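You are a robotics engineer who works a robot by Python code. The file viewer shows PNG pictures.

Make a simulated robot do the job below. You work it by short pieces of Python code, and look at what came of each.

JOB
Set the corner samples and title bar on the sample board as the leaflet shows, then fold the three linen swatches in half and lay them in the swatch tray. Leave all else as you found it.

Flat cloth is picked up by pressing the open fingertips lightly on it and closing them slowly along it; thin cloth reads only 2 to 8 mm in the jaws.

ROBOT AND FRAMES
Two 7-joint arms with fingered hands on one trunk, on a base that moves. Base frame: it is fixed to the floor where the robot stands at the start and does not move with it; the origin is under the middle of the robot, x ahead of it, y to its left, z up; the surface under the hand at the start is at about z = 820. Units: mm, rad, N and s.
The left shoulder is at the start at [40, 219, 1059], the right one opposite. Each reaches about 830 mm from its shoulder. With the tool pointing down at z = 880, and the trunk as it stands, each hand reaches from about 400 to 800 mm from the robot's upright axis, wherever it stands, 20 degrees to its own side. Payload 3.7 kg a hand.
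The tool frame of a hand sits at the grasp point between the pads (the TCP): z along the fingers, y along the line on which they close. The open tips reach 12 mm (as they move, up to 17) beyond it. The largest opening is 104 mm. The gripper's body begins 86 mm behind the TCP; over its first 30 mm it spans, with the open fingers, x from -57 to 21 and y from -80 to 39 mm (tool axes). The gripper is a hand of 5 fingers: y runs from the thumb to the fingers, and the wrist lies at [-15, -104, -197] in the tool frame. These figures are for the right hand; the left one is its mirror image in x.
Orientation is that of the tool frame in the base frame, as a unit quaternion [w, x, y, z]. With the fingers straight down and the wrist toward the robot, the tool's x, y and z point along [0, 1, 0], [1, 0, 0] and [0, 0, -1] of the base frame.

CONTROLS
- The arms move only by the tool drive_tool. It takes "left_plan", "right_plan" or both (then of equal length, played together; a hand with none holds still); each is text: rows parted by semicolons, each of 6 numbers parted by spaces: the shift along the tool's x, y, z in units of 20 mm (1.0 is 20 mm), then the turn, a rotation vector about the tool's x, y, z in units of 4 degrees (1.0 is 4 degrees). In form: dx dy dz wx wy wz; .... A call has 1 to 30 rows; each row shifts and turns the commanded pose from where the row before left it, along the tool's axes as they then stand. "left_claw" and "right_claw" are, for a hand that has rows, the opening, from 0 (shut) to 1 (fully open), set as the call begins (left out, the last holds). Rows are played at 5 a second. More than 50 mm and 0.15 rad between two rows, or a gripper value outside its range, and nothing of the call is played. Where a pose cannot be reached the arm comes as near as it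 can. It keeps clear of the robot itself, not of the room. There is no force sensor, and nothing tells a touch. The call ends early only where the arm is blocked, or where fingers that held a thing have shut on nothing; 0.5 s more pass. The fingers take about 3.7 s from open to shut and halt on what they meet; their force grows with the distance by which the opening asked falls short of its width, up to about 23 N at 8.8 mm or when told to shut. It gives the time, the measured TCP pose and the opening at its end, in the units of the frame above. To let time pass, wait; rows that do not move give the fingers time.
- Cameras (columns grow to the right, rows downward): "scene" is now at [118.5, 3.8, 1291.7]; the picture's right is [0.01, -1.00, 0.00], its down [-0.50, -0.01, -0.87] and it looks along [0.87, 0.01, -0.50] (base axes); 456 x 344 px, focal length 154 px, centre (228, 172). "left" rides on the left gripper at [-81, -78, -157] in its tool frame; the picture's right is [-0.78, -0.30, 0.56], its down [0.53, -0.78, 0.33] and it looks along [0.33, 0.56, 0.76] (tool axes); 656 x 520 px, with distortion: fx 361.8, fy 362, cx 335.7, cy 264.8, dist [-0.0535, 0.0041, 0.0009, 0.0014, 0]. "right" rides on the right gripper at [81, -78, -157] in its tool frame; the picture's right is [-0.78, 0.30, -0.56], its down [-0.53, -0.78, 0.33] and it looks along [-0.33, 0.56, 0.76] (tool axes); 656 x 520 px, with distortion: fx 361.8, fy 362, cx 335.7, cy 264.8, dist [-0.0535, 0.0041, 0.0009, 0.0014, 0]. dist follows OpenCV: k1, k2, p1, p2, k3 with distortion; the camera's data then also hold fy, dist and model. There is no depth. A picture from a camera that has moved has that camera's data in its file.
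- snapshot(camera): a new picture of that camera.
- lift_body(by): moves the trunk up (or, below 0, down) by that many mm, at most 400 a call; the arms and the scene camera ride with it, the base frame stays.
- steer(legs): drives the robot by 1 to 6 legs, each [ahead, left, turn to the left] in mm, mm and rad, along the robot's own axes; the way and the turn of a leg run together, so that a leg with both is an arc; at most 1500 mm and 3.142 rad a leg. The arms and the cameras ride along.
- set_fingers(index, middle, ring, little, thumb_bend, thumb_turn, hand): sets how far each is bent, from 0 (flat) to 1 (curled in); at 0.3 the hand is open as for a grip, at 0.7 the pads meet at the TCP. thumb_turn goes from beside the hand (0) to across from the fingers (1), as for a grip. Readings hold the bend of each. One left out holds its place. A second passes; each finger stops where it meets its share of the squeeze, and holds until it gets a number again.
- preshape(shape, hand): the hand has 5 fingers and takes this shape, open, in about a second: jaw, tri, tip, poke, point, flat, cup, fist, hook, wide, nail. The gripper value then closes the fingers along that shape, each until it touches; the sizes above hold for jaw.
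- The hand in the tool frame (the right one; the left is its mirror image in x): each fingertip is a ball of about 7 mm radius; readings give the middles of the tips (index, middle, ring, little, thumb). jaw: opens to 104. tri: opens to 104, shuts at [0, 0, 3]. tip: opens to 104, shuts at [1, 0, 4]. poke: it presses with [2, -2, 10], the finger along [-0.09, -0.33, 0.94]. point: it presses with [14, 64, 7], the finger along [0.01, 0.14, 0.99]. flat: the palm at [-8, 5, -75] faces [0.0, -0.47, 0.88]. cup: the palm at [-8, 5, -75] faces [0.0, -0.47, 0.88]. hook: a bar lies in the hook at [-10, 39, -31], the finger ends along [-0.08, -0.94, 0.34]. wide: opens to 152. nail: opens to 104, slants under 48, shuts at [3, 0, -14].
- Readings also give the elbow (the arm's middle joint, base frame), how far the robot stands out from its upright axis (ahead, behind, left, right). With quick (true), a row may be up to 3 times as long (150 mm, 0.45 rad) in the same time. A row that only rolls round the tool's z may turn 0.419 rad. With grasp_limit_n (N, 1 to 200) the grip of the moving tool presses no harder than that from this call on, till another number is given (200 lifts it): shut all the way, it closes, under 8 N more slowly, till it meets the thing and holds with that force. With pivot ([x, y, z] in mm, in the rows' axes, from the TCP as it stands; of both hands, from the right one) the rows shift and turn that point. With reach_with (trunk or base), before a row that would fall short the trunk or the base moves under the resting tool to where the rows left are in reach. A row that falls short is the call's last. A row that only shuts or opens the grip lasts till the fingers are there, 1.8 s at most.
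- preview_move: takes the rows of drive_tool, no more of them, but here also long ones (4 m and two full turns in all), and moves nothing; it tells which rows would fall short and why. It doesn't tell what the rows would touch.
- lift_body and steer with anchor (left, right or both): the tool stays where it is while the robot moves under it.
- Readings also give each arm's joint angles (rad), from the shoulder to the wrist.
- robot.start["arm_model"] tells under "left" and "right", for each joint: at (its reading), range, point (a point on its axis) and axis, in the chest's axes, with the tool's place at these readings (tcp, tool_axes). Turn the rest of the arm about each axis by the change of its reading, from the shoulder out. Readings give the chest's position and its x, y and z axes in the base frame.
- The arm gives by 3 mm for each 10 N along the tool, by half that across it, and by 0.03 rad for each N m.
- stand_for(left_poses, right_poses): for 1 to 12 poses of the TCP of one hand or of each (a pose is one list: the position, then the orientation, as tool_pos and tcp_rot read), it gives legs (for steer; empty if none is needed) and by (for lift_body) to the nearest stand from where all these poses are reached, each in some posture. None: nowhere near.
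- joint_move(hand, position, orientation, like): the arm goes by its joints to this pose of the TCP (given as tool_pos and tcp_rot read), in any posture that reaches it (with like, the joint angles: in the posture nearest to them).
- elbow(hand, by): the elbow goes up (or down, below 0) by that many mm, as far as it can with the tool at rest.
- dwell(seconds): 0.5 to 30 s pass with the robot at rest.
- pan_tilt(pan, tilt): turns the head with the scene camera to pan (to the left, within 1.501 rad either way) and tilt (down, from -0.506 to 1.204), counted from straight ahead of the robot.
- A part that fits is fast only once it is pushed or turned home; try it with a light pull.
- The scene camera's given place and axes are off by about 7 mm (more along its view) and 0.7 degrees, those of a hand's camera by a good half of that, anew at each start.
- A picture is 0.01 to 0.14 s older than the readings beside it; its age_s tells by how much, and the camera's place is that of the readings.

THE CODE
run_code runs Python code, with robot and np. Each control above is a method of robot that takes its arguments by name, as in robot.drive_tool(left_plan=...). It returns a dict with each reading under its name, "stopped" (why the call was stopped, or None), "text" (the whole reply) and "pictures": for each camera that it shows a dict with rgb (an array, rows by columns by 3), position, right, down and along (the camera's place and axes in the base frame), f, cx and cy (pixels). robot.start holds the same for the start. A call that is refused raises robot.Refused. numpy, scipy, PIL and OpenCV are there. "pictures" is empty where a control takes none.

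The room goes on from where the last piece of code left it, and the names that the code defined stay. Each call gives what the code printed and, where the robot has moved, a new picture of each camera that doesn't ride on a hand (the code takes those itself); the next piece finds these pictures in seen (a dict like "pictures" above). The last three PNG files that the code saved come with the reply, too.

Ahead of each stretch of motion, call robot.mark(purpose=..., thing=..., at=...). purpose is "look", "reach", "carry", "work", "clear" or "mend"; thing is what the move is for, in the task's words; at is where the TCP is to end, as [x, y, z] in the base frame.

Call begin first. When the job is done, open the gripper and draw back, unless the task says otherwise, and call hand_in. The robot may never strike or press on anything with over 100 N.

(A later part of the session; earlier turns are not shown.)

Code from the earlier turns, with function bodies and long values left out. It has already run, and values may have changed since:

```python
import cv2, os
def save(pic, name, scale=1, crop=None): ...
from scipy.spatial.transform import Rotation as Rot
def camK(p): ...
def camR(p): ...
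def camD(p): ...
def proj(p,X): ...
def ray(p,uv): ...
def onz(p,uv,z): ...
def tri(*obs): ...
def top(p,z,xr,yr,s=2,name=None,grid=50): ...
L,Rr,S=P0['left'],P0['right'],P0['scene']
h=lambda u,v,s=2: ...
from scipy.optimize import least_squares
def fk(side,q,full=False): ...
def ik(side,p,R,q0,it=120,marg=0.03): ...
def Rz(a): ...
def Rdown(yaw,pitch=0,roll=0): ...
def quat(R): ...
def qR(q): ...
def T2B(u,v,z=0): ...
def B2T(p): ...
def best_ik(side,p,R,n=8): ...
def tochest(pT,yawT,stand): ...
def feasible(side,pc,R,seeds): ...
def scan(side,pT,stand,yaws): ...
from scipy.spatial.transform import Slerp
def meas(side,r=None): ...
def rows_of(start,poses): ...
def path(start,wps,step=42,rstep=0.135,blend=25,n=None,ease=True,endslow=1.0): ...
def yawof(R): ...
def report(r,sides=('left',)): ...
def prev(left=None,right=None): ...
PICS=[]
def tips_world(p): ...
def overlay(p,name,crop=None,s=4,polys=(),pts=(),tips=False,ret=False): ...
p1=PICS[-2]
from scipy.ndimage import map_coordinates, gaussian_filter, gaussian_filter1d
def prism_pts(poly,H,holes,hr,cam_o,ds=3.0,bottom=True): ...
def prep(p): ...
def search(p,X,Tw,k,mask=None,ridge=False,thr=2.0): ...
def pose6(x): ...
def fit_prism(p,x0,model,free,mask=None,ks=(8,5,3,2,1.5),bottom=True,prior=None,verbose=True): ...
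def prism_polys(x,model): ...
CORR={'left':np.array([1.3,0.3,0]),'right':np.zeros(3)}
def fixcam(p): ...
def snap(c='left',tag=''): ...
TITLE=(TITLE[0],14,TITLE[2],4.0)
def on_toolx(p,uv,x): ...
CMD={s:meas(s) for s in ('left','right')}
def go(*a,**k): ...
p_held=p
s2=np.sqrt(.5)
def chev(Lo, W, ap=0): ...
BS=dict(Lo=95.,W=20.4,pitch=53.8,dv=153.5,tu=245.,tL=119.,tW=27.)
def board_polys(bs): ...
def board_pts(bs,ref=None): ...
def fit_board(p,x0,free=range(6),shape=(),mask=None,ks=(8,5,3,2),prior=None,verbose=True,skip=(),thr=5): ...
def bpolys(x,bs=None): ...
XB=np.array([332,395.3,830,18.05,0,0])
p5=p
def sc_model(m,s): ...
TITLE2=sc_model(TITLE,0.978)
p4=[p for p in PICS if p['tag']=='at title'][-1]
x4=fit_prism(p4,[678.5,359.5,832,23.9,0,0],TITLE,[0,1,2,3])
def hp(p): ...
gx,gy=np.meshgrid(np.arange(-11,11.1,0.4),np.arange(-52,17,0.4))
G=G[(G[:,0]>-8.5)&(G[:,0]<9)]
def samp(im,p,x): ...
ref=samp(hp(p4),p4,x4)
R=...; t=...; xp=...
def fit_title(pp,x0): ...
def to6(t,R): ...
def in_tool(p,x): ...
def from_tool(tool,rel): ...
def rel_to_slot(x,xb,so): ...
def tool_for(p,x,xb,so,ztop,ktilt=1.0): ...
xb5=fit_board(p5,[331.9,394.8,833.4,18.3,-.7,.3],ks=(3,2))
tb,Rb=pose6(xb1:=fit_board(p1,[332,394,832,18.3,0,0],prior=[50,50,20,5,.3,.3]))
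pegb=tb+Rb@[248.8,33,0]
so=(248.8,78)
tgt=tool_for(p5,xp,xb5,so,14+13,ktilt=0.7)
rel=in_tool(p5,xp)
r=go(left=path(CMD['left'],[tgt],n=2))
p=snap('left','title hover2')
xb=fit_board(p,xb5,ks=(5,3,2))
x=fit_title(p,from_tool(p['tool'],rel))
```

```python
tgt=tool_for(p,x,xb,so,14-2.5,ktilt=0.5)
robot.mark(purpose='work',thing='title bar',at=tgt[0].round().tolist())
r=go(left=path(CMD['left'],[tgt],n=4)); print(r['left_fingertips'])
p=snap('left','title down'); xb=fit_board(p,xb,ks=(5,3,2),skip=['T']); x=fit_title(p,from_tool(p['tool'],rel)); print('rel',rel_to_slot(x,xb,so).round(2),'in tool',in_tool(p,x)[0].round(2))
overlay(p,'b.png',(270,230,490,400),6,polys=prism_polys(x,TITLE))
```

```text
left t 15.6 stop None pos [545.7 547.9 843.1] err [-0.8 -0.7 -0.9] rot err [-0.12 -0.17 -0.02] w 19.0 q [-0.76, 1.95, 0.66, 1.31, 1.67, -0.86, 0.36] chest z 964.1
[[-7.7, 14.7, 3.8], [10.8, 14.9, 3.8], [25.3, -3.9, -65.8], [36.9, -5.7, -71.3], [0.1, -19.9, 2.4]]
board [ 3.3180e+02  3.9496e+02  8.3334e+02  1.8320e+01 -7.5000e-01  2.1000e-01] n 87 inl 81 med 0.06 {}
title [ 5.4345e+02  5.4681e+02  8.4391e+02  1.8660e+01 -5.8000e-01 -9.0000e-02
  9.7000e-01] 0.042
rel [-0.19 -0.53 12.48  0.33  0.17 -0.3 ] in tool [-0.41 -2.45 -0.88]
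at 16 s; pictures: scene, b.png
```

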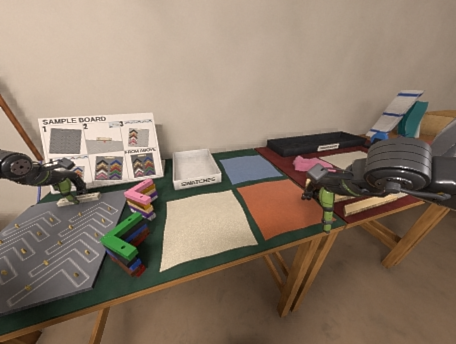

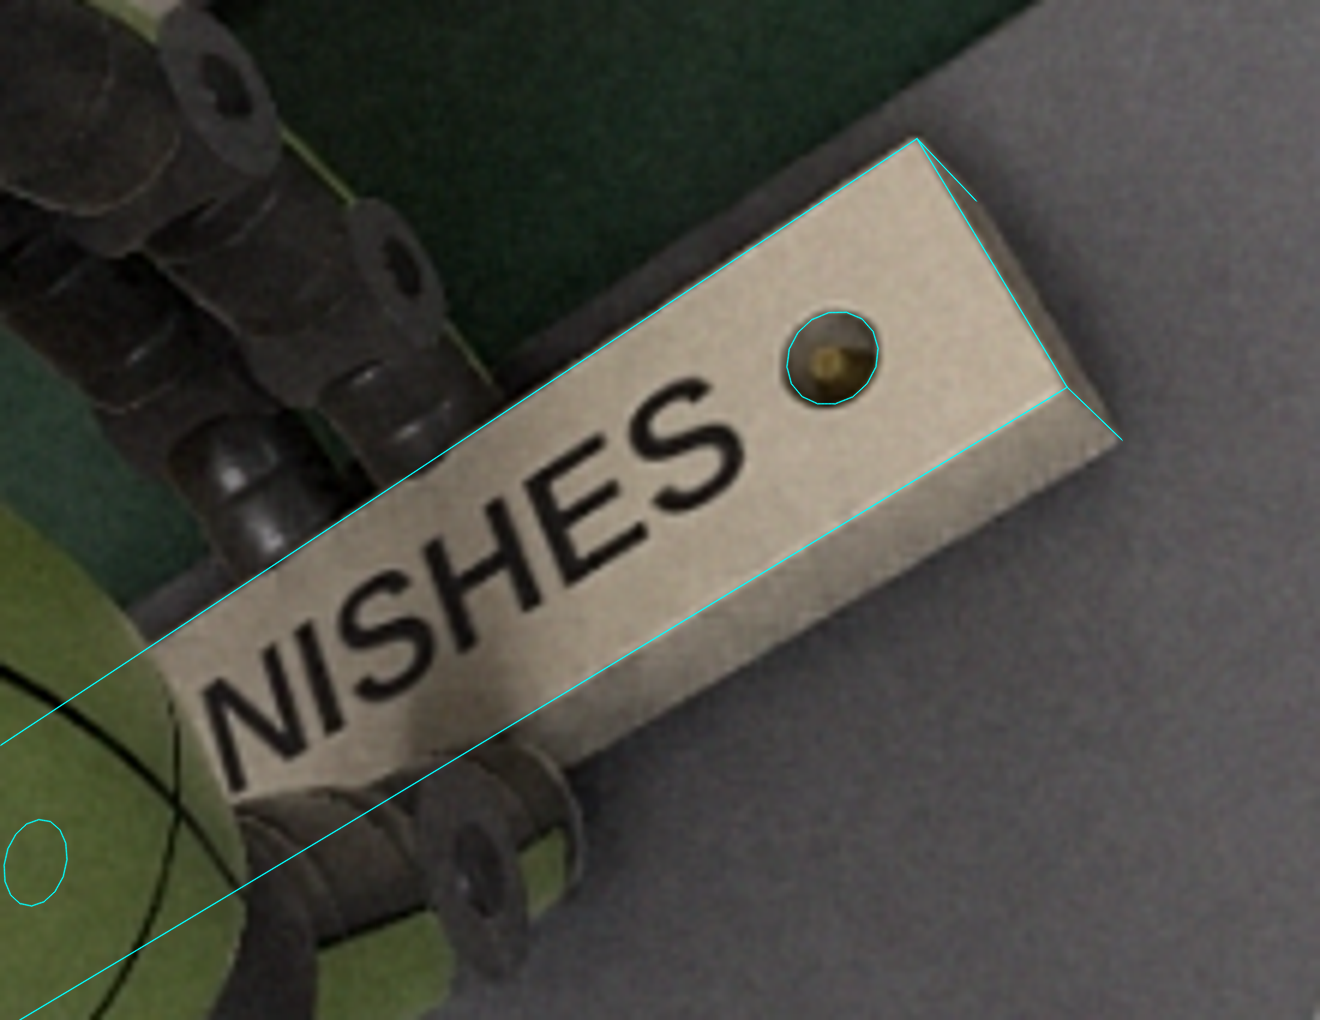

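```python
c,Rc=CMD['left']
r=go(left=[(c+[0,0,-3],Rc),(c+[0,0,-5.5],Rc)]); print(r['left_fingertips'])
p=snap('left','title press'); xb=fit_board(p,xb,ks=(5,3,2),skip=['T']); x=fit_title(p,x); print('rel',rel_to_slot(x,xb,so).round(2),'in tool',in_tool(p,x)[0].round(2))
overlay(p,'a.png',(270,230,490,400),5)
r=go(left=[(c+[0,0,0],Rc),(c+[0,0,4],Rc)]); print(r['left_fingertips'])
p=snap('left','title pull'); xb=fit_board(p,xb,ks=(5,3,2),skip=['T']); x=fit_title(p,x); print('rel',rel_to_slot(x,xb,so).round(2),'in tool',in_tool(p,x)[0].round(2))
overlay(p,'b.png',(270,230,490,400),5)
```

```text
left t 16.2 stop None pos [545.9 547.7 842.2] err [-0.6 -0.9  3.7] rot err [-0.16 -0.42 -0.02] w 19.0 q [-0.76, 1.95, 0.66, 1.31, 1.67, -0.85, 0.36] chest z 964.0
[[-7.7, 14.7, 3.8], [9.1, 15.3, 4.2], [25.3, -3.9, -65.8], [36.9, -5.7, -71.3], [0.5, -20.3, 3.4]]
board [ 3.3168e+02  3.9487e+02  8.3354e+02  1.8330e+01 -7.5000e-01  2.8000e-01] n 88 inl 82 med 0.05 {}
title [ 5.4337e+02  5.4661e+02  8.4320e+02  1.8660e+01 -2.0000e-02 -1.0000e-02
  9.8000e-01] 0.044
rel [-0.19 -0.68 11.89  0.33  0.73 -0.29] in tool [-0.33 -2.7  -1.09]
left t 17.0 stop None pos [546.  547.7 845.9] err [-0.5 -0.9 -2.1] rot err [-0.14 -0.01  0.21] w 19.0 q [-0.75, 1.96, 0.66, 1.3, 1.67, -0.87, 0.36] chest z 963.9
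[[-7.7, 14.7, 3.8], [9.1, 15.3, 4.2], [25.3, -3.9, -65.8], [36.9, -5.7, -71.3], [0.5, -20.3, 3.4]]
board [ 3.3190e+02  3.9469e+02  8.3353e+02  1.8350e+01 -7.2000e-01  2.7000e-01] n 90 inl 85 med 0.06 {}
title [ 5.4358e+02  5.4636e+02  8.4665e+02  1.8650e+01  1.1500e+00 -8.0000e-02
  9.8000e-01] 0.044
rel [-0.21 -0.85 15.28  0.3   1.86 -0.36] in tool [-0.59 -2.69 -0.81]
at 17 s; pictures: scene, a.png, b.png
```

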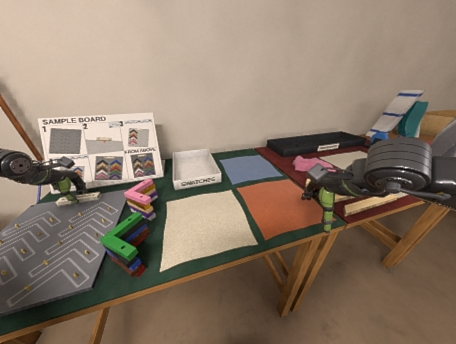

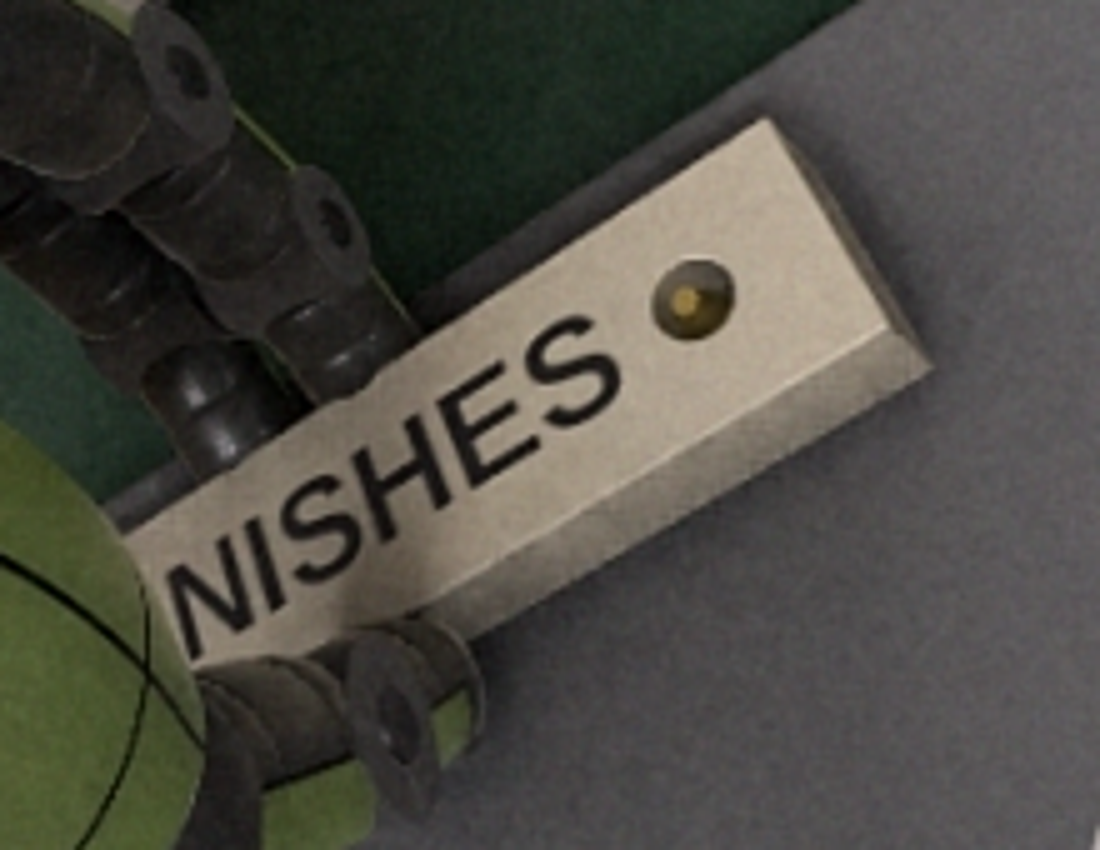

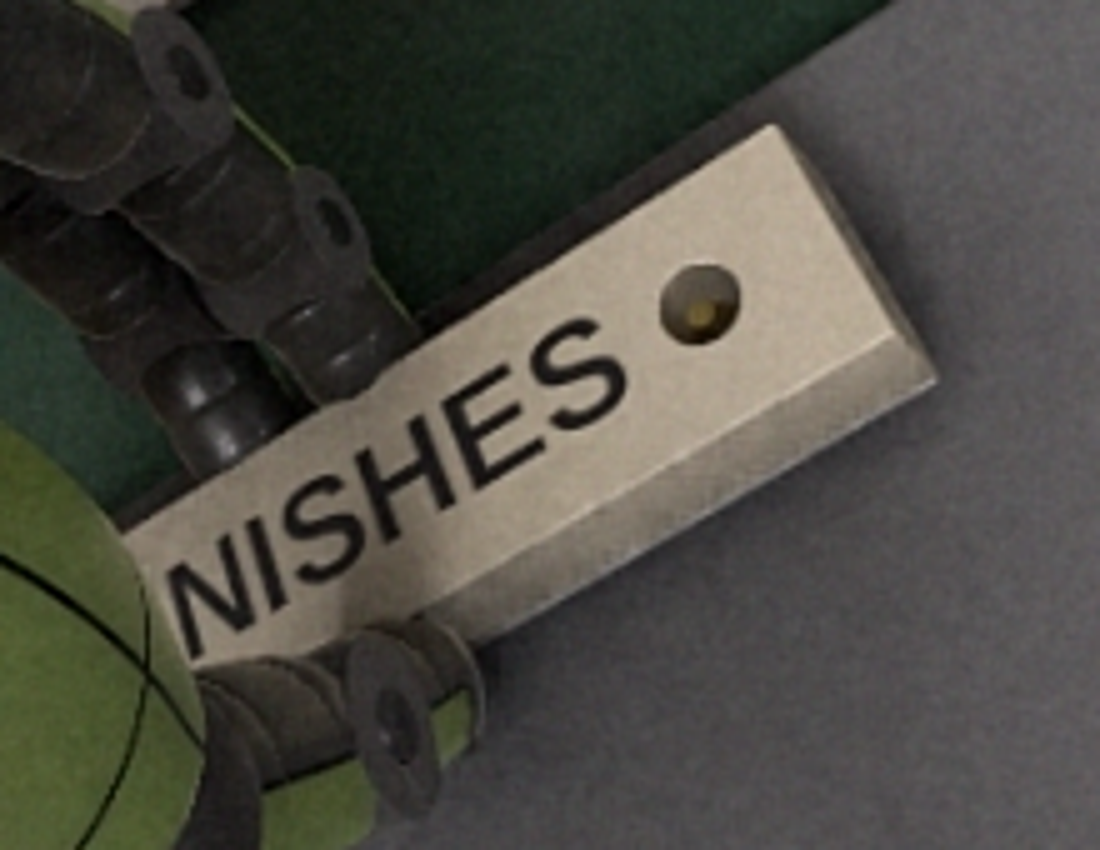

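```python
r=go(left=[(c+[0,0,0],Rc),(c+[0,0,-5],Rc),(c+[0,0,-9],Rc),(c+[0,0,-11],Rc)]); print(r['left_fingertips'])
p=snap('left','title press2'); xb=fit_board(p,xb,ks=(5,3,2),skip=['T']); x=fit_title(p,from_tool(p['tool'],rel)); print('rel',rel_to_slot(x,xb,so).round(2),'in tool',in_tool(p,x)[0].round(2))
overlay(p,'a.png',(270,230,490,400),5)
r=go(left=[(c+[0,0,-4],Rc),(c+[0,0,2.5],Rc)]); print(r['left_fingertips'])
p=snap('left','title pull2'); xb=fit_board(p,xb,ks=(5,3,2),skip=['T']); x=fit_title(p,x); print('rel',rel_to_slot(x,xb,so).round(2),'in tool',in_tool(p,x)[0].round(2))
overlay(p,'b.png',(270,230,490,400),5)
```

```text
left t 18.0 stop None pos [545.9 547.5 842.4] err [-0.6 -1.1  9.4] rot err [-0.17 -0.42  0.3 ] w 19.1 q [-0.77, 1.96, 0.66, 1.3, 1.68, -0.85, 0.37] chest z 964.2
[[-7.7, 14.7, 3.8], [9.1, 15.3, 4.2], [25.3, -3.9, -65.8], [36.9, -5.7, -71.3], [1.5, -19.8, 2.2]]
board [ 3.3179e+02  3.9492e+02  8.3372e+02  1.8330e+01 -7.4000e-01  2.9000e-01] n 88 inl 83 med 0.06 {}
title [ 5.4387e+02  5.4685e+02  8.4319e+02  1.8220e+01  7.0000e-02 -1.4000e-01
  9.7000e-01] 0.045
rel [ 0.25 -0.61 11.74 -0.11  0.82 -0.43] in tool [-0.04 -2.11 -0.86]
left t 18.9 stop None pos [546.3 547.4 844. ] err [-0.2 -1.2 -2.5] rot err [-0.15 -0.01  0.3 ] w 19.0 q [-0.75, 1.96, 0.65, 1.3, 1.68, -0.86, 0.37] chest z 964.0
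[[-7.7, 14.7, 3.8], [9.1, 15.3, 4.2], [25.3, -3.9, -65.8], [36.9, -5.7, -71.3], [1.6, -19.9, 3.2]]
board [ 3.3180e+02  3.9492e+02  8.3367e+02  1.8320e+01 -7.6000e-01  2.6000e-01] n 88 inl 82 med 0.06 {}
title [5.4403e+02 5.4670e+02 8.4471e+02 1.8060e+01 1.4100e+00 9.0000e-02
 9.7000e-01] 0.043
rel [ 0.33 -0.79 13.19 -0.26  2.17 -0.16] in tool [-0.01 -2.35 -0.78]
at 19 s; pictures: scene, a.png, b.png
```

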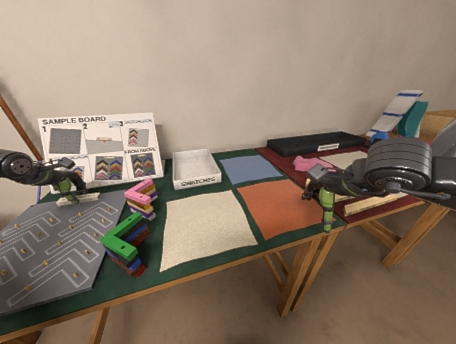

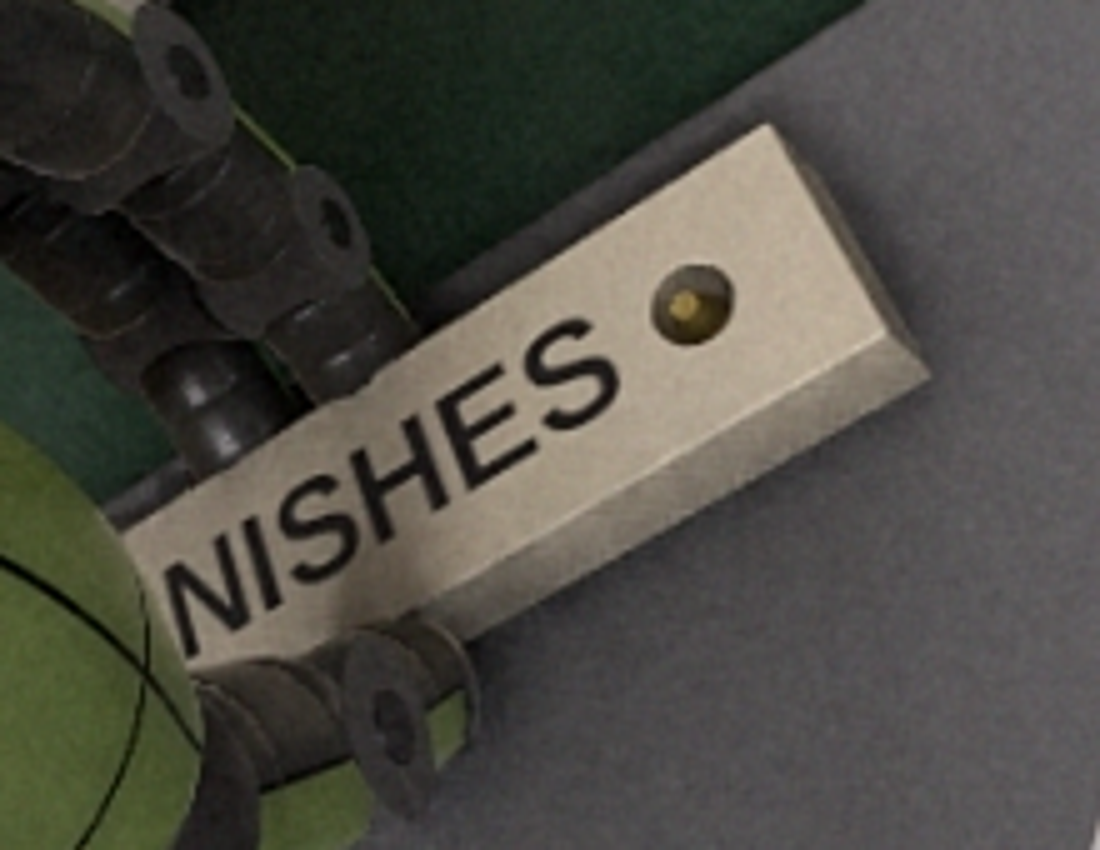

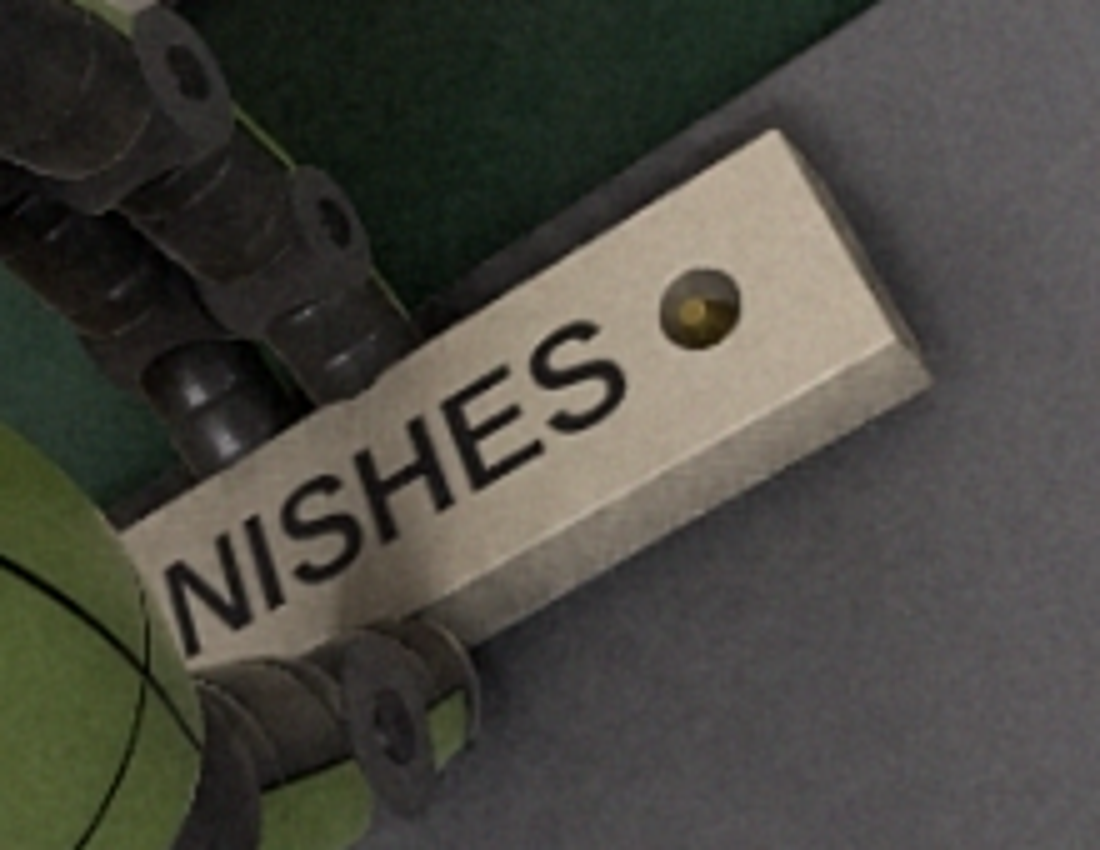

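```python
def corner_model(Lo=95.,W=20.,H=16.,hs=67.5,hr=4.0):
    a=np.array([-s2,s2]); b=np.array([-s2,-s2])
    return (chev(Lo,W),H,[a*hs+b*W/2,b*hs+a*W/2],hr)
CM=corner_model()
xpink=fit_prism(L,[503,339,899,111.2,0,0],CM,range(6),prior=[50,50,20,20,1,1])
xgreen=fit_prism(L,[336,294,899,111,0,0],CM,range(6),prior=[50,50,20,20,1,1])
GS=43.; GP=np.array([-s2,-s2,0])*GS+np.array([-s2,s2,0])*10
def grip_pose(x,dz=0.,dy=1.5):
    t,R=pose6([*x[:4],0,0]); Rg=Rdown(x[3]-45); return t+R@GP+[0,0,dz]+Rg[:,1]*dy,Rg
robot.mark(purpose='clear',thing='title bar',at=(c+[0,0,30]).round().tolist())
r=go(left=[(c+[0,0,0.3],Rc)])
r=go(left=[CMD['left']],lc=0.37)
ph,Rh=grip_pose(xpink,32)
lp=path(CMD['left'],[(c+[0,0,45],Rc),(ph*0.6+c*0.4+[0,0,42],Rdown(45)),(ph,Rh)],blend=40)
txt=prev(left=lp); print(txt)
if 'every row' in txt:
    robot.mark(purpose='reach',thing='pink corner sample',at=grip_pose(xpink)[0].round().tolist())
    r=go(left=lp)
p=snap('left','pre pink'); xpink=fit_prism(p,xpink,CM,range(6),prior=[50,50,20,20,1,1])
overlay(p,'a.png',(150,150,600,520),3,polys=prism_polys(xpink,CM),tips=True)
```

```text
fit [ 5.0340e+02  3.3926e+02  8.9724e+02  1.1132e+02 -2.2000e-01  4.9000e-01] n 205 of 207 inl 197 med 0.2 bias by kind [np.float64(0.05), np.float64(0.2), np.float64(-0.2), np.float64(0.08)]
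fit [ 3.3424e+02  2.9371e+02  8.9797e+02  1.1095e+02 -9.0000e-02  1.0300e+00] n 192 of 205 inl 176 med 0.09 bias by kind [np.float64(-0.04), np.float64(0.01), np.float64(-0.04), np.float64(0.07)]
left t 19.4 stop None pos [546.3 547.8 843.2] err [-0.2 -0.8 -1.1] rot err [-0.12 -0.17  0.3 ] w 19.0 q [-0.76, 1.96, 0.65, 1.3, 1.67, -0.86, 0.37] chest z 964.1
left t 20.7 stop None pos [545.8 547.4 843.2] err [-0.7 -1.2 -1.1] rot err [-0.14 -0.01  0.14] w 39.7 q [-0.76, 1.96, 0.65, 1.31, 1.68, -0.86, 0.36] chest z 964.1
every row is in reach
left fingertips at the last pose, as now bent (base frame): [[558.0, 334.0, 924.0], [543.0, 341.0, 924.0], [514.0, 318.0, 985.0], [503.0, 322.0, 992.0], [528.0, 288.0, 925.0]]
left t 23.2 stop None pos [540.  312.3 928. ] err [ 0.6 -1.9 -1.2] rot err [-0.14 -0.09  0.02] w 39.7 q [-0.8, 2.53, 0.9, 1.52, 1.57, -1.63, 1.83] chest z 964.5
fit [ 5.0217e+02  3.4089e+02  8.9864e+02  1.1111e+02 -1.1800e+00  5.1000e-01] n 184 of 206 inl 145 med 0.26 bias by kind [np.float64(-0.11), np.float64(-0.04), np.float64(-0.39), np.float64(0.21)]
at 23 s; pictures: scene, a.png
```

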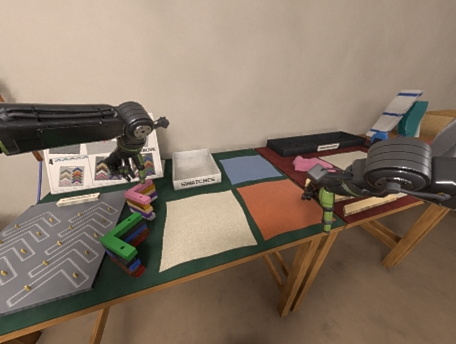

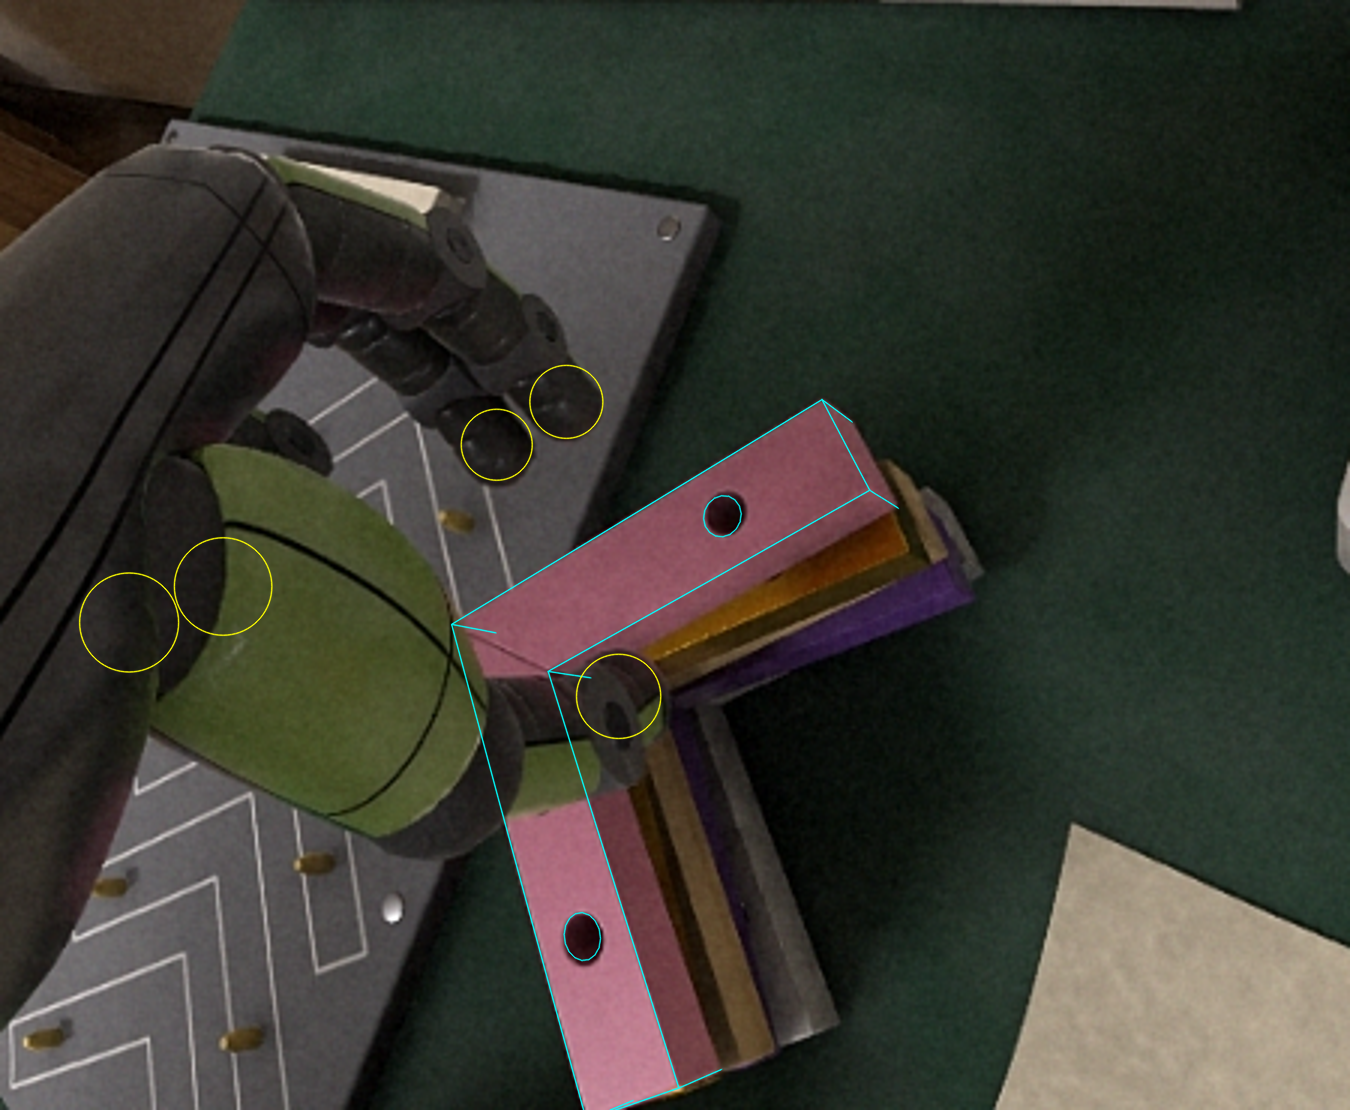

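```python
def shape_fit(p,x):
    x=np.array(x,float); sh=np.array([20.,16,68,4.2])
    for k in (2,1.5,1.5):
        t,R=pose6(x); Pn,Tn,K=prism_pts(*corner_model(95,*sh),R.T@(p['position']-t))
        ok,q,nr,g=search(p,Pn@R.T+t,Tn@R.T,k)
        a=np.array([-s2,s2,0]); b=np.array([-s2,-s2,0]); D=np.zeros((len(Pn),4,3))
        for i,(X,T,kk) in enumerate(zip(Pn,Tn,K)):
            sa,sb=X@a,X@b; leg,oth=(a,b) if sa>sb else (b,a)
            if kk==3:
                cc=leg*sh[2]+oth*sh[0]/2; D[i,0]=oth/2; D[i,2]=leg; D[i,3]=(X-cc)/sh[3]
            else:
                if abs(min(sa,sb)-sh[0])<0.01: D[i,0]=oth
                if kk==2: D[i,1]=[0,0,-1]
        def res(y):
            t,R=pose6(y[:6]); PP=Pn+np.einsum('ijk,j->ik',D,y[6:])
            return ((proj(p,PP[ok]@R.T+t)-q[ok])*nr[ok]).sum(1)
        s=least_squares(res,np.r_[x,0,0,0,0],loss='cauchy',f_scale=0.3); x=s.x[:6]; sh=sh+s.x[6:]
    print(x.round(2),'W,H,hs,hr',sh.round(2),np.median(np.abs(s.fun)).round(2)); return x
np.set_printoptions(suppress=True,linewidth=160)
shape_fit(p,xpink); shape_fit(L,[503.4,339.3,897.2,111.3,-.2,.5]); shape_fit(L,xgreen)
xb=fit_board(p,[331,394.7,832.5,18.2,0,0])
```

```text
[502.35 340.83 898.47 111.05  -1.21   0.71] W,H,hs,hr [19.9  15.46 68.14  4.3 ] 0.12
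[501.08 339.36 898.96 111.09   0.41   0.63] W,H,hs,hr [20.08 15.09 67.97  4.14] 0.08
[333.73 293.69 899.2  110.97   0.38   0.81] W,H,hs,hr [19.9  15.37 68.18  4.26] 0.07
board [332.2  394.29 831.6   18.13  -0.57  -0.54] n 317 inl 235 med 0.15 {}
at 23 s; pictures: none, as the robot has not moved
```

```python
CM=corner_model(95,20,15.4,68,4.25)
def with_offset(p,R,side='left',k=1.0):
    t,Rm=meas(side); cp,cR=CMD[side]
    return p+(cp-t)*k,R
def descend_grip(x,name):
    pg,Rg=grip_pose(x,-0.3); tgt=with_offset(pg,Rg,k=0.8)
    robot.mark(purpose='reach',thing=name+' corner sample',at=pg.round().tolist())
    r=go(left=path(CMD['left'],[(tgt[0]+[0,0,14],Rg),tgt],step=14,blend=8,n=4))
    p=snap('left','at '+name); x=fit_prism(p,x,CM,range(6),prior=[50,50,3,20,.7,.7],ks=(5,3,2,1.5))
    t,R=p['tool']; a,A=pose6(x); g=R.T@(a+A@GP-t); print('grip point in tool',g.round(1),'yaw diff',round(x[3]-45-yawof(R),1))
    return p,x,g
p,x,g=descend_grip(xpink,'pink')
overlay(p,'a.png',(150,150,600,520),3,polys=prism_polys(x,CM),tips=True)
```

```text
left t 25.2 stop None pos [537.3 316.7 898. ] err [-0.2 -0.5 -1.3] rot err [-0.14 -0.09  0.35] w 39.7 q [-0.83, 2.5, 0.87, 1.57, 1.53, -1.59, 1.88] chest z 964.5
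fit [502.24 340.67 898.84 111.42  -0.46   0.46] n 178 of 206 inl 160 med 0.18 bias by kind [np.float64(-0.11), np.float64(-0.16), np.float64(-0.01), np.float64(0.08)]
grip point in tool [-1.3 -2.1 -1.3] yaw diff -0.0
at 25 s; pictures: scene, a.png
```

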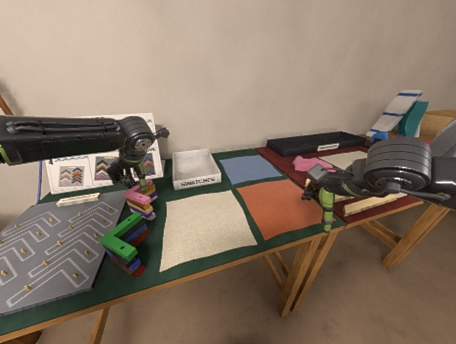

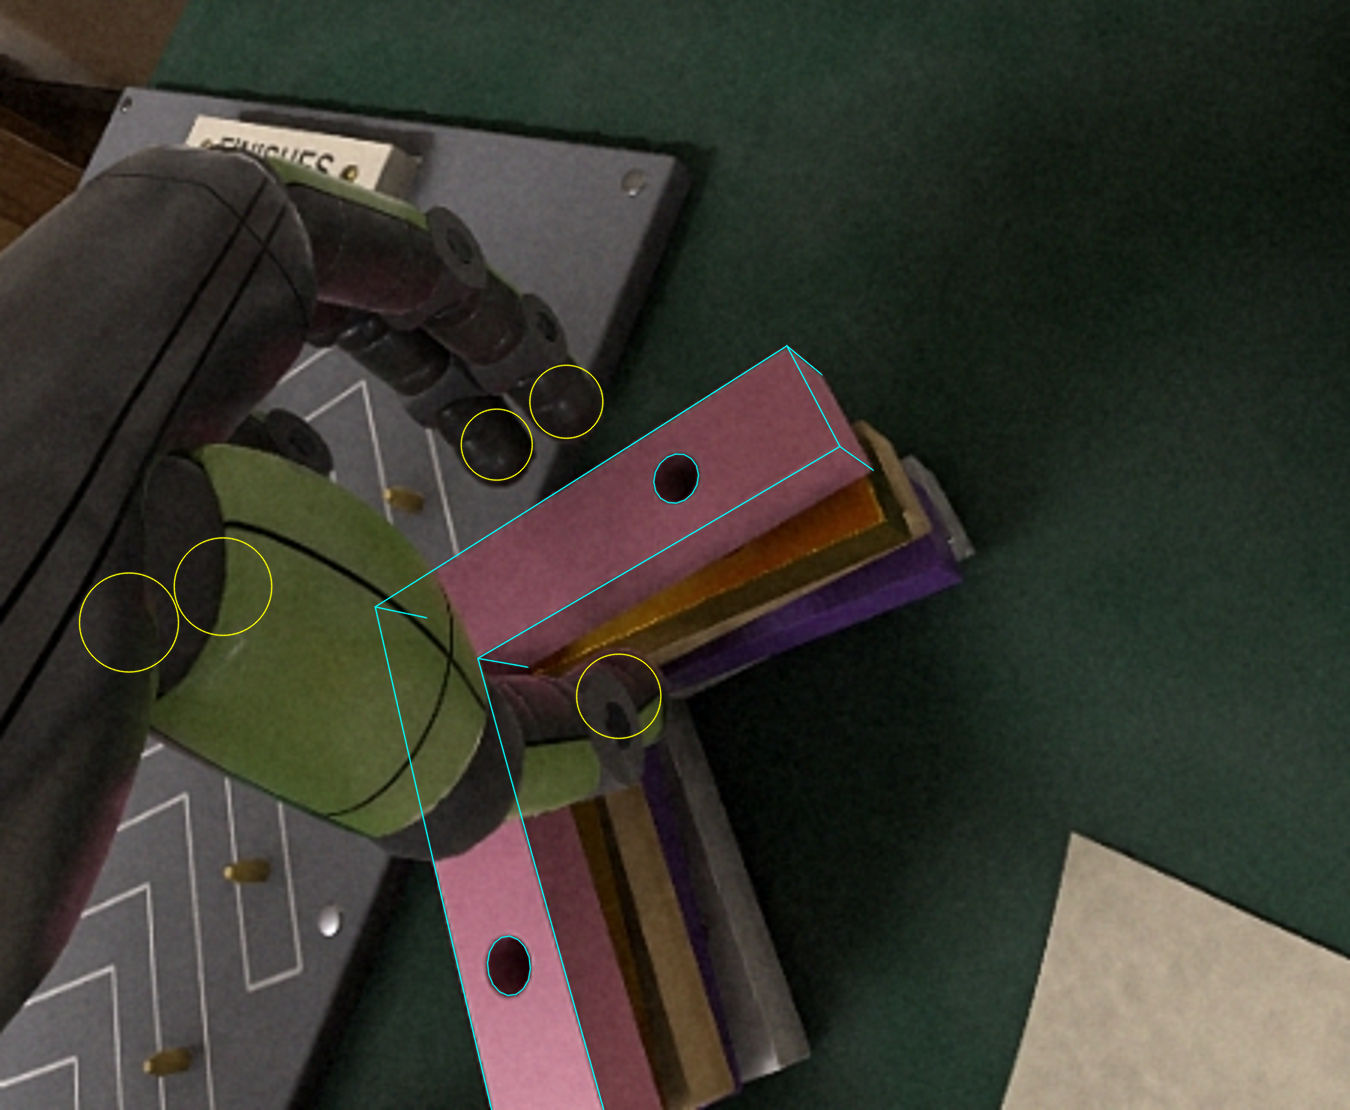

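```python
XB=np.array([331.5,394.5,832,18.15,0,0])
SLOT={'black':'L1','tan':'L2','brown':'L3','white':'L4','pink':'L5','blue':'R1','gold':'R2','red':'R3','green':'R4','purple':'R5'}
def slot_xy(name):
    k=SLOT[name]; return ((5-int(k[1]))*54.,156. if k[0]=='L' else 0.)
def close_on(name,x):
    r=go(left=[CMD['left']],lc=0)
    print(r['left_fingertips'][:2],r['left_fingertips'][4])
    p=snap('left','held '+name); x=fit_prism(p,x,CM,range(6),prior=[50,50,3,20,2,2],ks=(8,5,3,2,1.5))
    t,R=p['tool']; a,A=pose6(x); print('grip point in tool',(R.T@(a+A@GP-t)).round(1),'yaw diff',round(x[3]-45-yawof(R),1))
    return p,x
def carry_path(name,p,x,ztop=16+19,lift=24,via=None):
    rel=in_tool(p,x); tb,Rb=pose6(XB); so=slot_xy(name)
    Rt=Rb@rel[1].T; tt=tb+Rb@[*so,ztop]-Rt@rel[0]
    c,Rc=CMD['left']; sl=Slerp([0,1],Rot.from_matrix([Rc,Rt]))
    w=[(c+[0,0,lift+8],Rc)]
    if via is not None: w+=via(c,tt,sl)
    w+=[(tt+[0,0,18],Rt),(tt,Rt)]
    return path(CMD['left'],w,blend=22),tt,rel
p,x=close_on('pink',x)
lp,tt,rel=carry_path('pink',p,x,via=lambda c,tt,sl:[(np.r_[(0.6*c+0.4*tt)[:2],c[2]+25],sl(0.4).as_matrix())])
txt=prev(left=lp); print(len(lp),txt)
overlay(p,'a.png',(150,150,600,520),3,polys=prism_polys(x,CM),tips=True)
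```

```text
left t 27.1 stop None pos [537.3 316.6 898. ] err [-0.2 -0.6 -1.3] rot err [-0.05 -0.22  0.35] w 12.6 q [-0.83, 2.5, 0.87, 1.57, 1.53, -1.59, 1.88] chest z 964.5
[[-8.2, 12.3, 3.9], [8.0, 11.9, 3.5]] [0.1, -18.0, 2.1]
fit [501.44 338.77 898.16 111.42   0.9    1.87] n 167 of 206 inl 139 med 0.26 bias by kind [np.float64(-0.25), np.float64(-0.31), np.float64(-0.02), np.float64(0.13)]
grip point in tool [-1.3 -4.  -1. ] yaw diff -0.0
15 every row is in reach
left fingertips at the last pose, as now bent (base frame): [[265.0, 493.0, 861.0], [273.0, 508.0, 861.0], [261.0, 532.0, 926.0], [266.0, 542.0, 932.0], [243.0, 514.0, 862.0]]
at 27 s; pictures: scene, a.png
```

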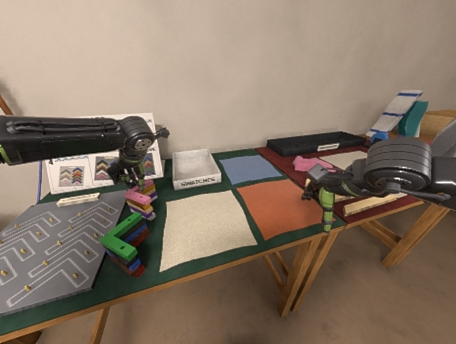

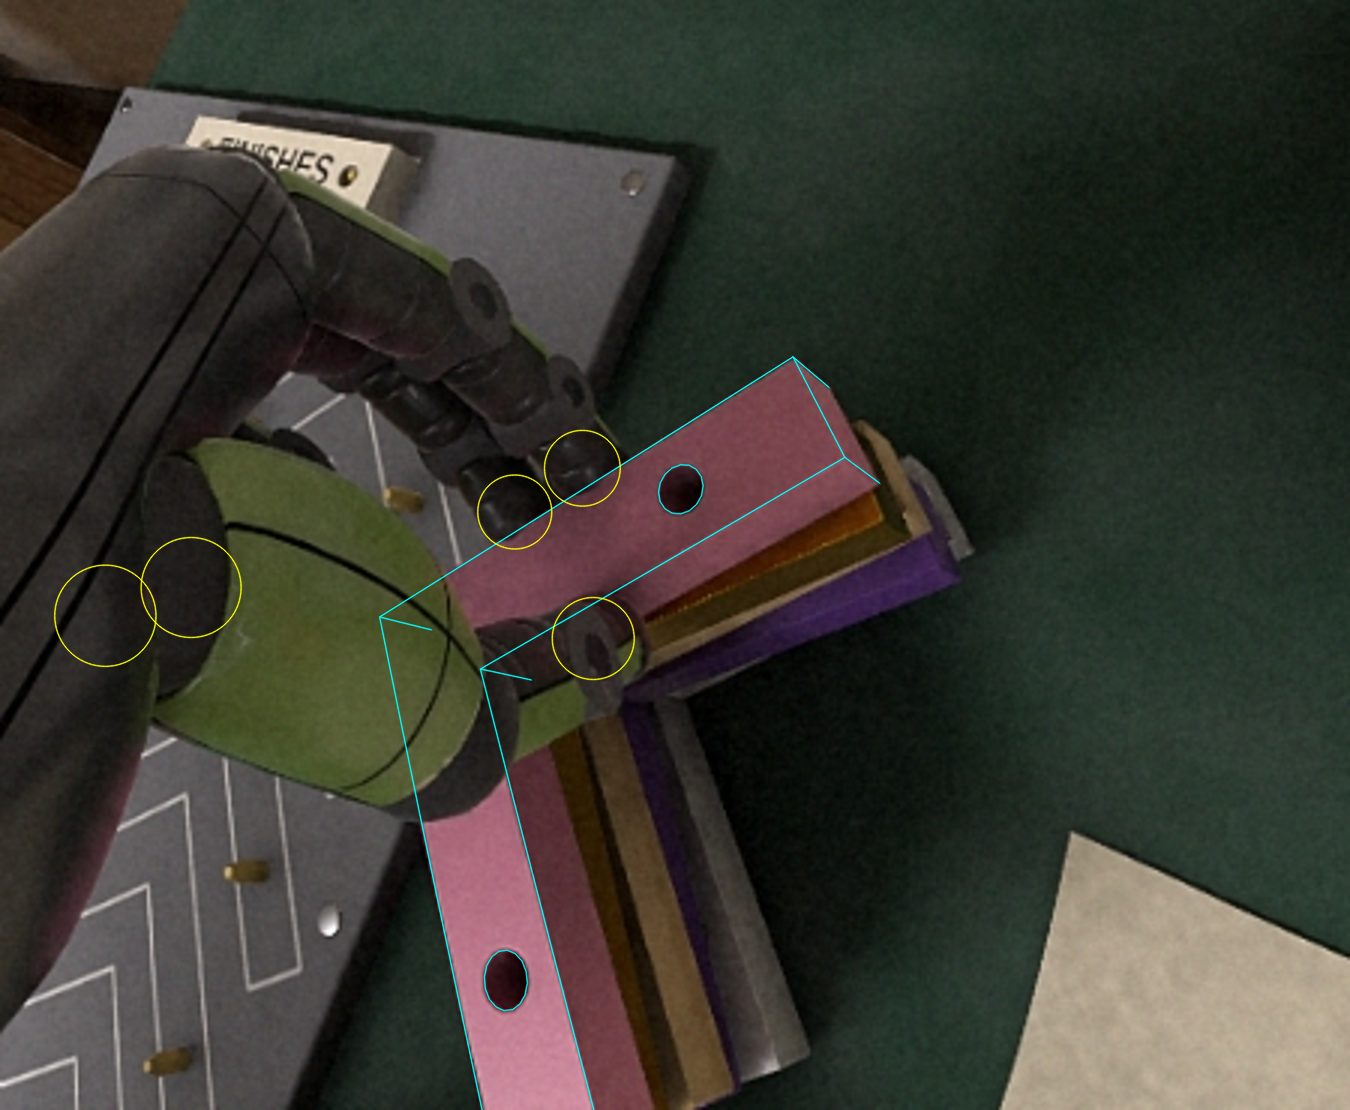

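```python
def hover_measure(name,rel,xb0=None,skip=(),show=True):
    p=snap('left','hover '+name)
    xb=fit_board(p,XB if xb0 is None else xb0,ks=(12,8,5,3,2) if xb0 is None else (5,3,2),prior=[30,30,10,3,.5,.5],skip=list(skip)+['T']+[SLOT[n] for n in DONE])
    x=fit_prism(p,from_tool(p['tool'],rel),CM,range(6),prior=[50,50,5,20,3,3],ks=(10,6,4,3,2,1.5))
    print('rel to slot',rel_to_slot(x,xb,slot_xy(name)).round(2))
    if show:
        with np.errstate(all='ignore'): overlay(p,'a.png',(170,130,656,520),2.6,polys=prism_polys(x,CM)+[q for q in bpolys(xb) if ((q-p['position'])@p['along']>60).all()])
    return p,x,xb
DONE=[]
robot.mark(purpose='carry',thing='pink corner sample',at=(tt-[0,0,19]).round().tolist())
r=go(left=lp); print(r['left_elbow'])
p,x,xb=hover_measure('pink',rel)
```

```text
left t 31.3 stop None pos [258.8 506.5 864.5] err [ 0.1 -1.7 -1.6] rot err [ 0.   -0.05  0.15] w 12.4 q [-0.56, 1.07, 1.38, 1.92, 1.73, -1.8, -0.46] chest z 964.4
[-29.1, 506.2, 847.9]
board [331.75 396.63 833.48  17.99  -0.54   0.42] n 577 inl 538 med 0.08 {}
fit [283.84 541.18 865.97  17.18  -0.66  -1.16] n 180 of 206 inl 146 med 0.13 bias by kind [np.float64(-0.09), np.float64(0.0), np.float64(-0.12), np.float64(-0.0)]
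rel to slot [-1.16 -4.04 33.93 -0.83 -0.11 -1.57]
at 31 s; pictures: scene, a.png
```

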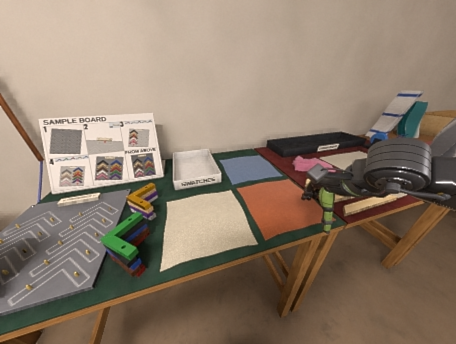

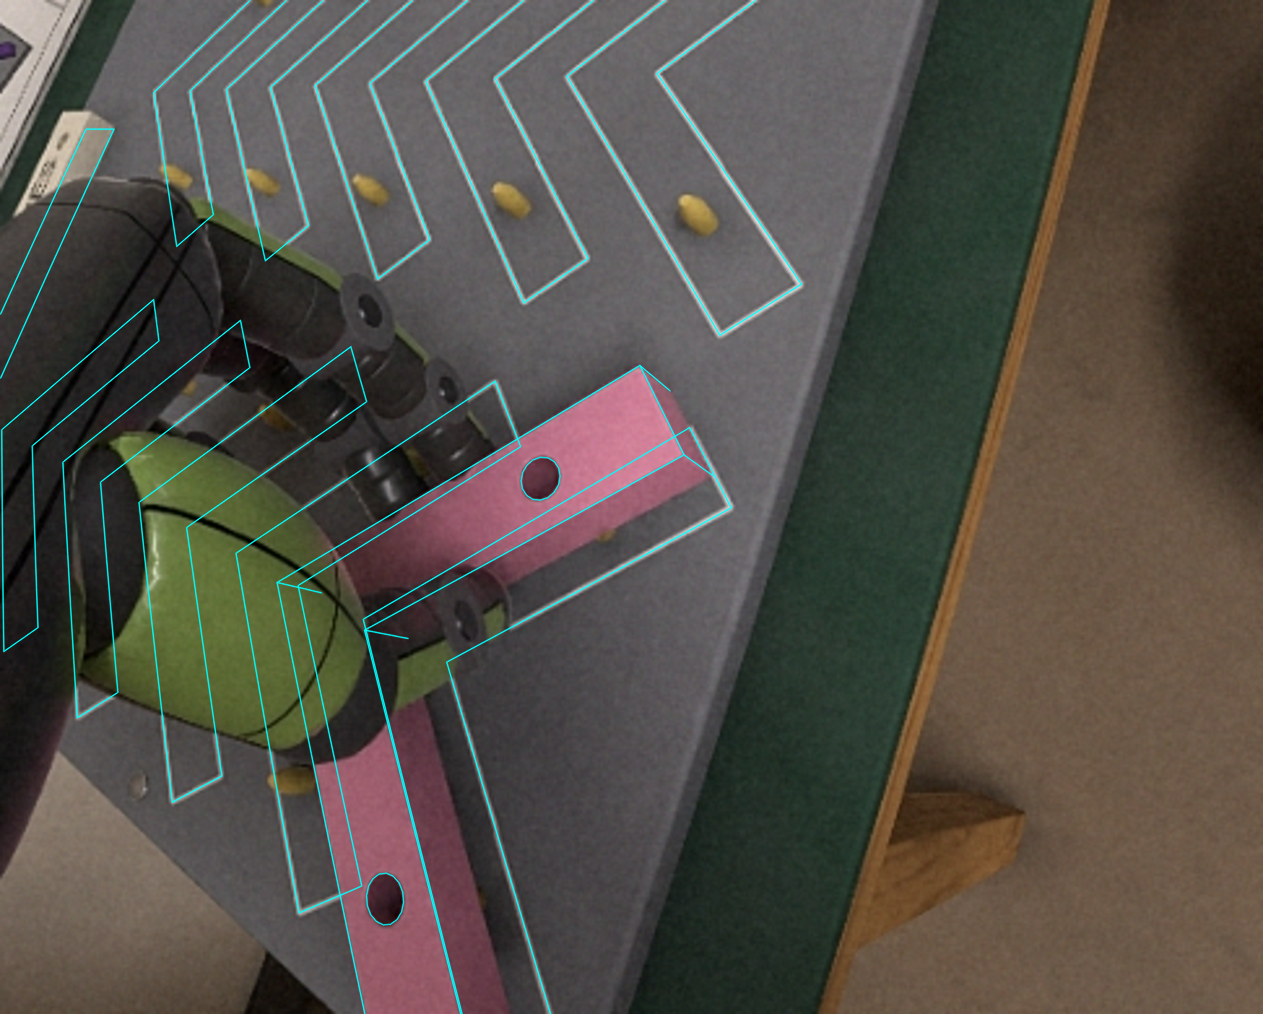

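```python
def mk(poly,d=5):
    m=np.zeros((520,656),np.uint8); cv2.fillPoly(m,[np.array(poly,np.int32)],1); return cv2.dilate(m,np.ones((d,d),np.uint8))>0
MH=mk([(0,340),(170,211),(212,198),(247,205),(303,238),(318,238),(345,270),(359,301),(352,312),(331,325),(312,332),(299,338),(310,357),(351,347),(367,361),(364,376),(322,405),(305,424),(274,417),(201,392),(170,465),(115,519),(0,519)])
MO=mk([(0,340),(170,211),(212,198),(247,205),(295,220),(312,228),(336,252),(351,283),(340,297),(315,311),(290,290),(255,268),(245,285),(262,300),(290,335),(312,375),(355,366),(374,382),(366,412),(320,423),(295,437),(274,429),(201,392),(170,465),(115,519),(0,519)])
def hover_measure(name,rel,xb0=None,skip=(),show='a.png'):
    p=snap('left','hover '+name)
    xb=fit_board(p,XB if xb0 is None else xb0,mask=MH,ks=(12,8,5,3,2) if xb0 is None else (5,3,2),prior=[30,30,10,3,.5,.5],skip=list(skip)+['T']+[SLOT[n] for n in DONE])
    x=fit_prism(p,from_tool(p['tool'],rel),CM,range(6),mask=MH,prior=[50,50,5,20,3,3],ks=(10,6,4,3,2,1.5))
    print('rel to slot',rel_to_slot(x,xb,slot_xy(name)).round(2))
    if show: overlay(p,show,(170,100,656,520),2.4,polys=prism_polys(x,CM)+[q for q in bpolys(xb) if ((q-p['position'])@p['along']>60).all()])
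    return p,x,xb
def insert(name,p,x,xb,press=2.5,ktilt=0.8):
    so=slot_xy(name); a=tool_for(p,x,xb,so,16+14.5,ktilt); b=tool_for(p,x,xb,so,16-press,ktilt)
    lp=[a]+[(a[0]+(b[0]-a[0])*f,b[1]) for f in (0.15,0.45,0.78,1.0)]
    robot.mark(purpose='work',thing=name+' corner sample',at=b[0].round().tolist())
    return go(left=lp)
x=fit_prism(p,x,CM,range(6),mask=MH,prior=[50,50,5,20,3,3],ks=(3,2,1.5)); print(rel_to_slot(x,xb,slot_xy('pink')).round(2))
rel=in_tool(p,x)
r=insert('pink',p,x,xb)
p,x,xb=hover_measure('pink',rel,xb,skip=['L5'])
save(p,'b.png',5,(260,250,480,520))
```

```text
fit [283.84 541.15 866.11  17.15  -0.72  -1.27] n 130 of 206 inl 127 med 0.11 bias by kind [np.float64(-0.12), np.float64(-0.01), np.float64(-0.12), np.float64(-0.01)]
[-1.17 -4.07 34.06 -0.86 -0.17 -1.69]
left t 32.6 stop None pos [258.6 510.6 846.1] err [-0.4 -1.2 -0.2] rot err [ 0.12 -0.26  0.21] w 12.4 q [-0.57, 1.04, 1.35, 1.92, 1.7, -1.78, -0.48] chest z 964.4
board [331.8  396.8  833.36  18.    -0.55   0.41] n 482 inl 480 med 0.08 {}
fit [283.5  545.78 847.24  17.98   0.01   0.04] n 129 of 206 inl 129 med 0.12 bias by kind [np.float64(-0.18), np.float64(-0.04), np.float64(-0.12), np.float64(0.03)]
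rel to slot [-0.01  0.47 15.39 -0.02  0.56 -0.37]
at 33 s; pictures: scene, a.png, b.png
```

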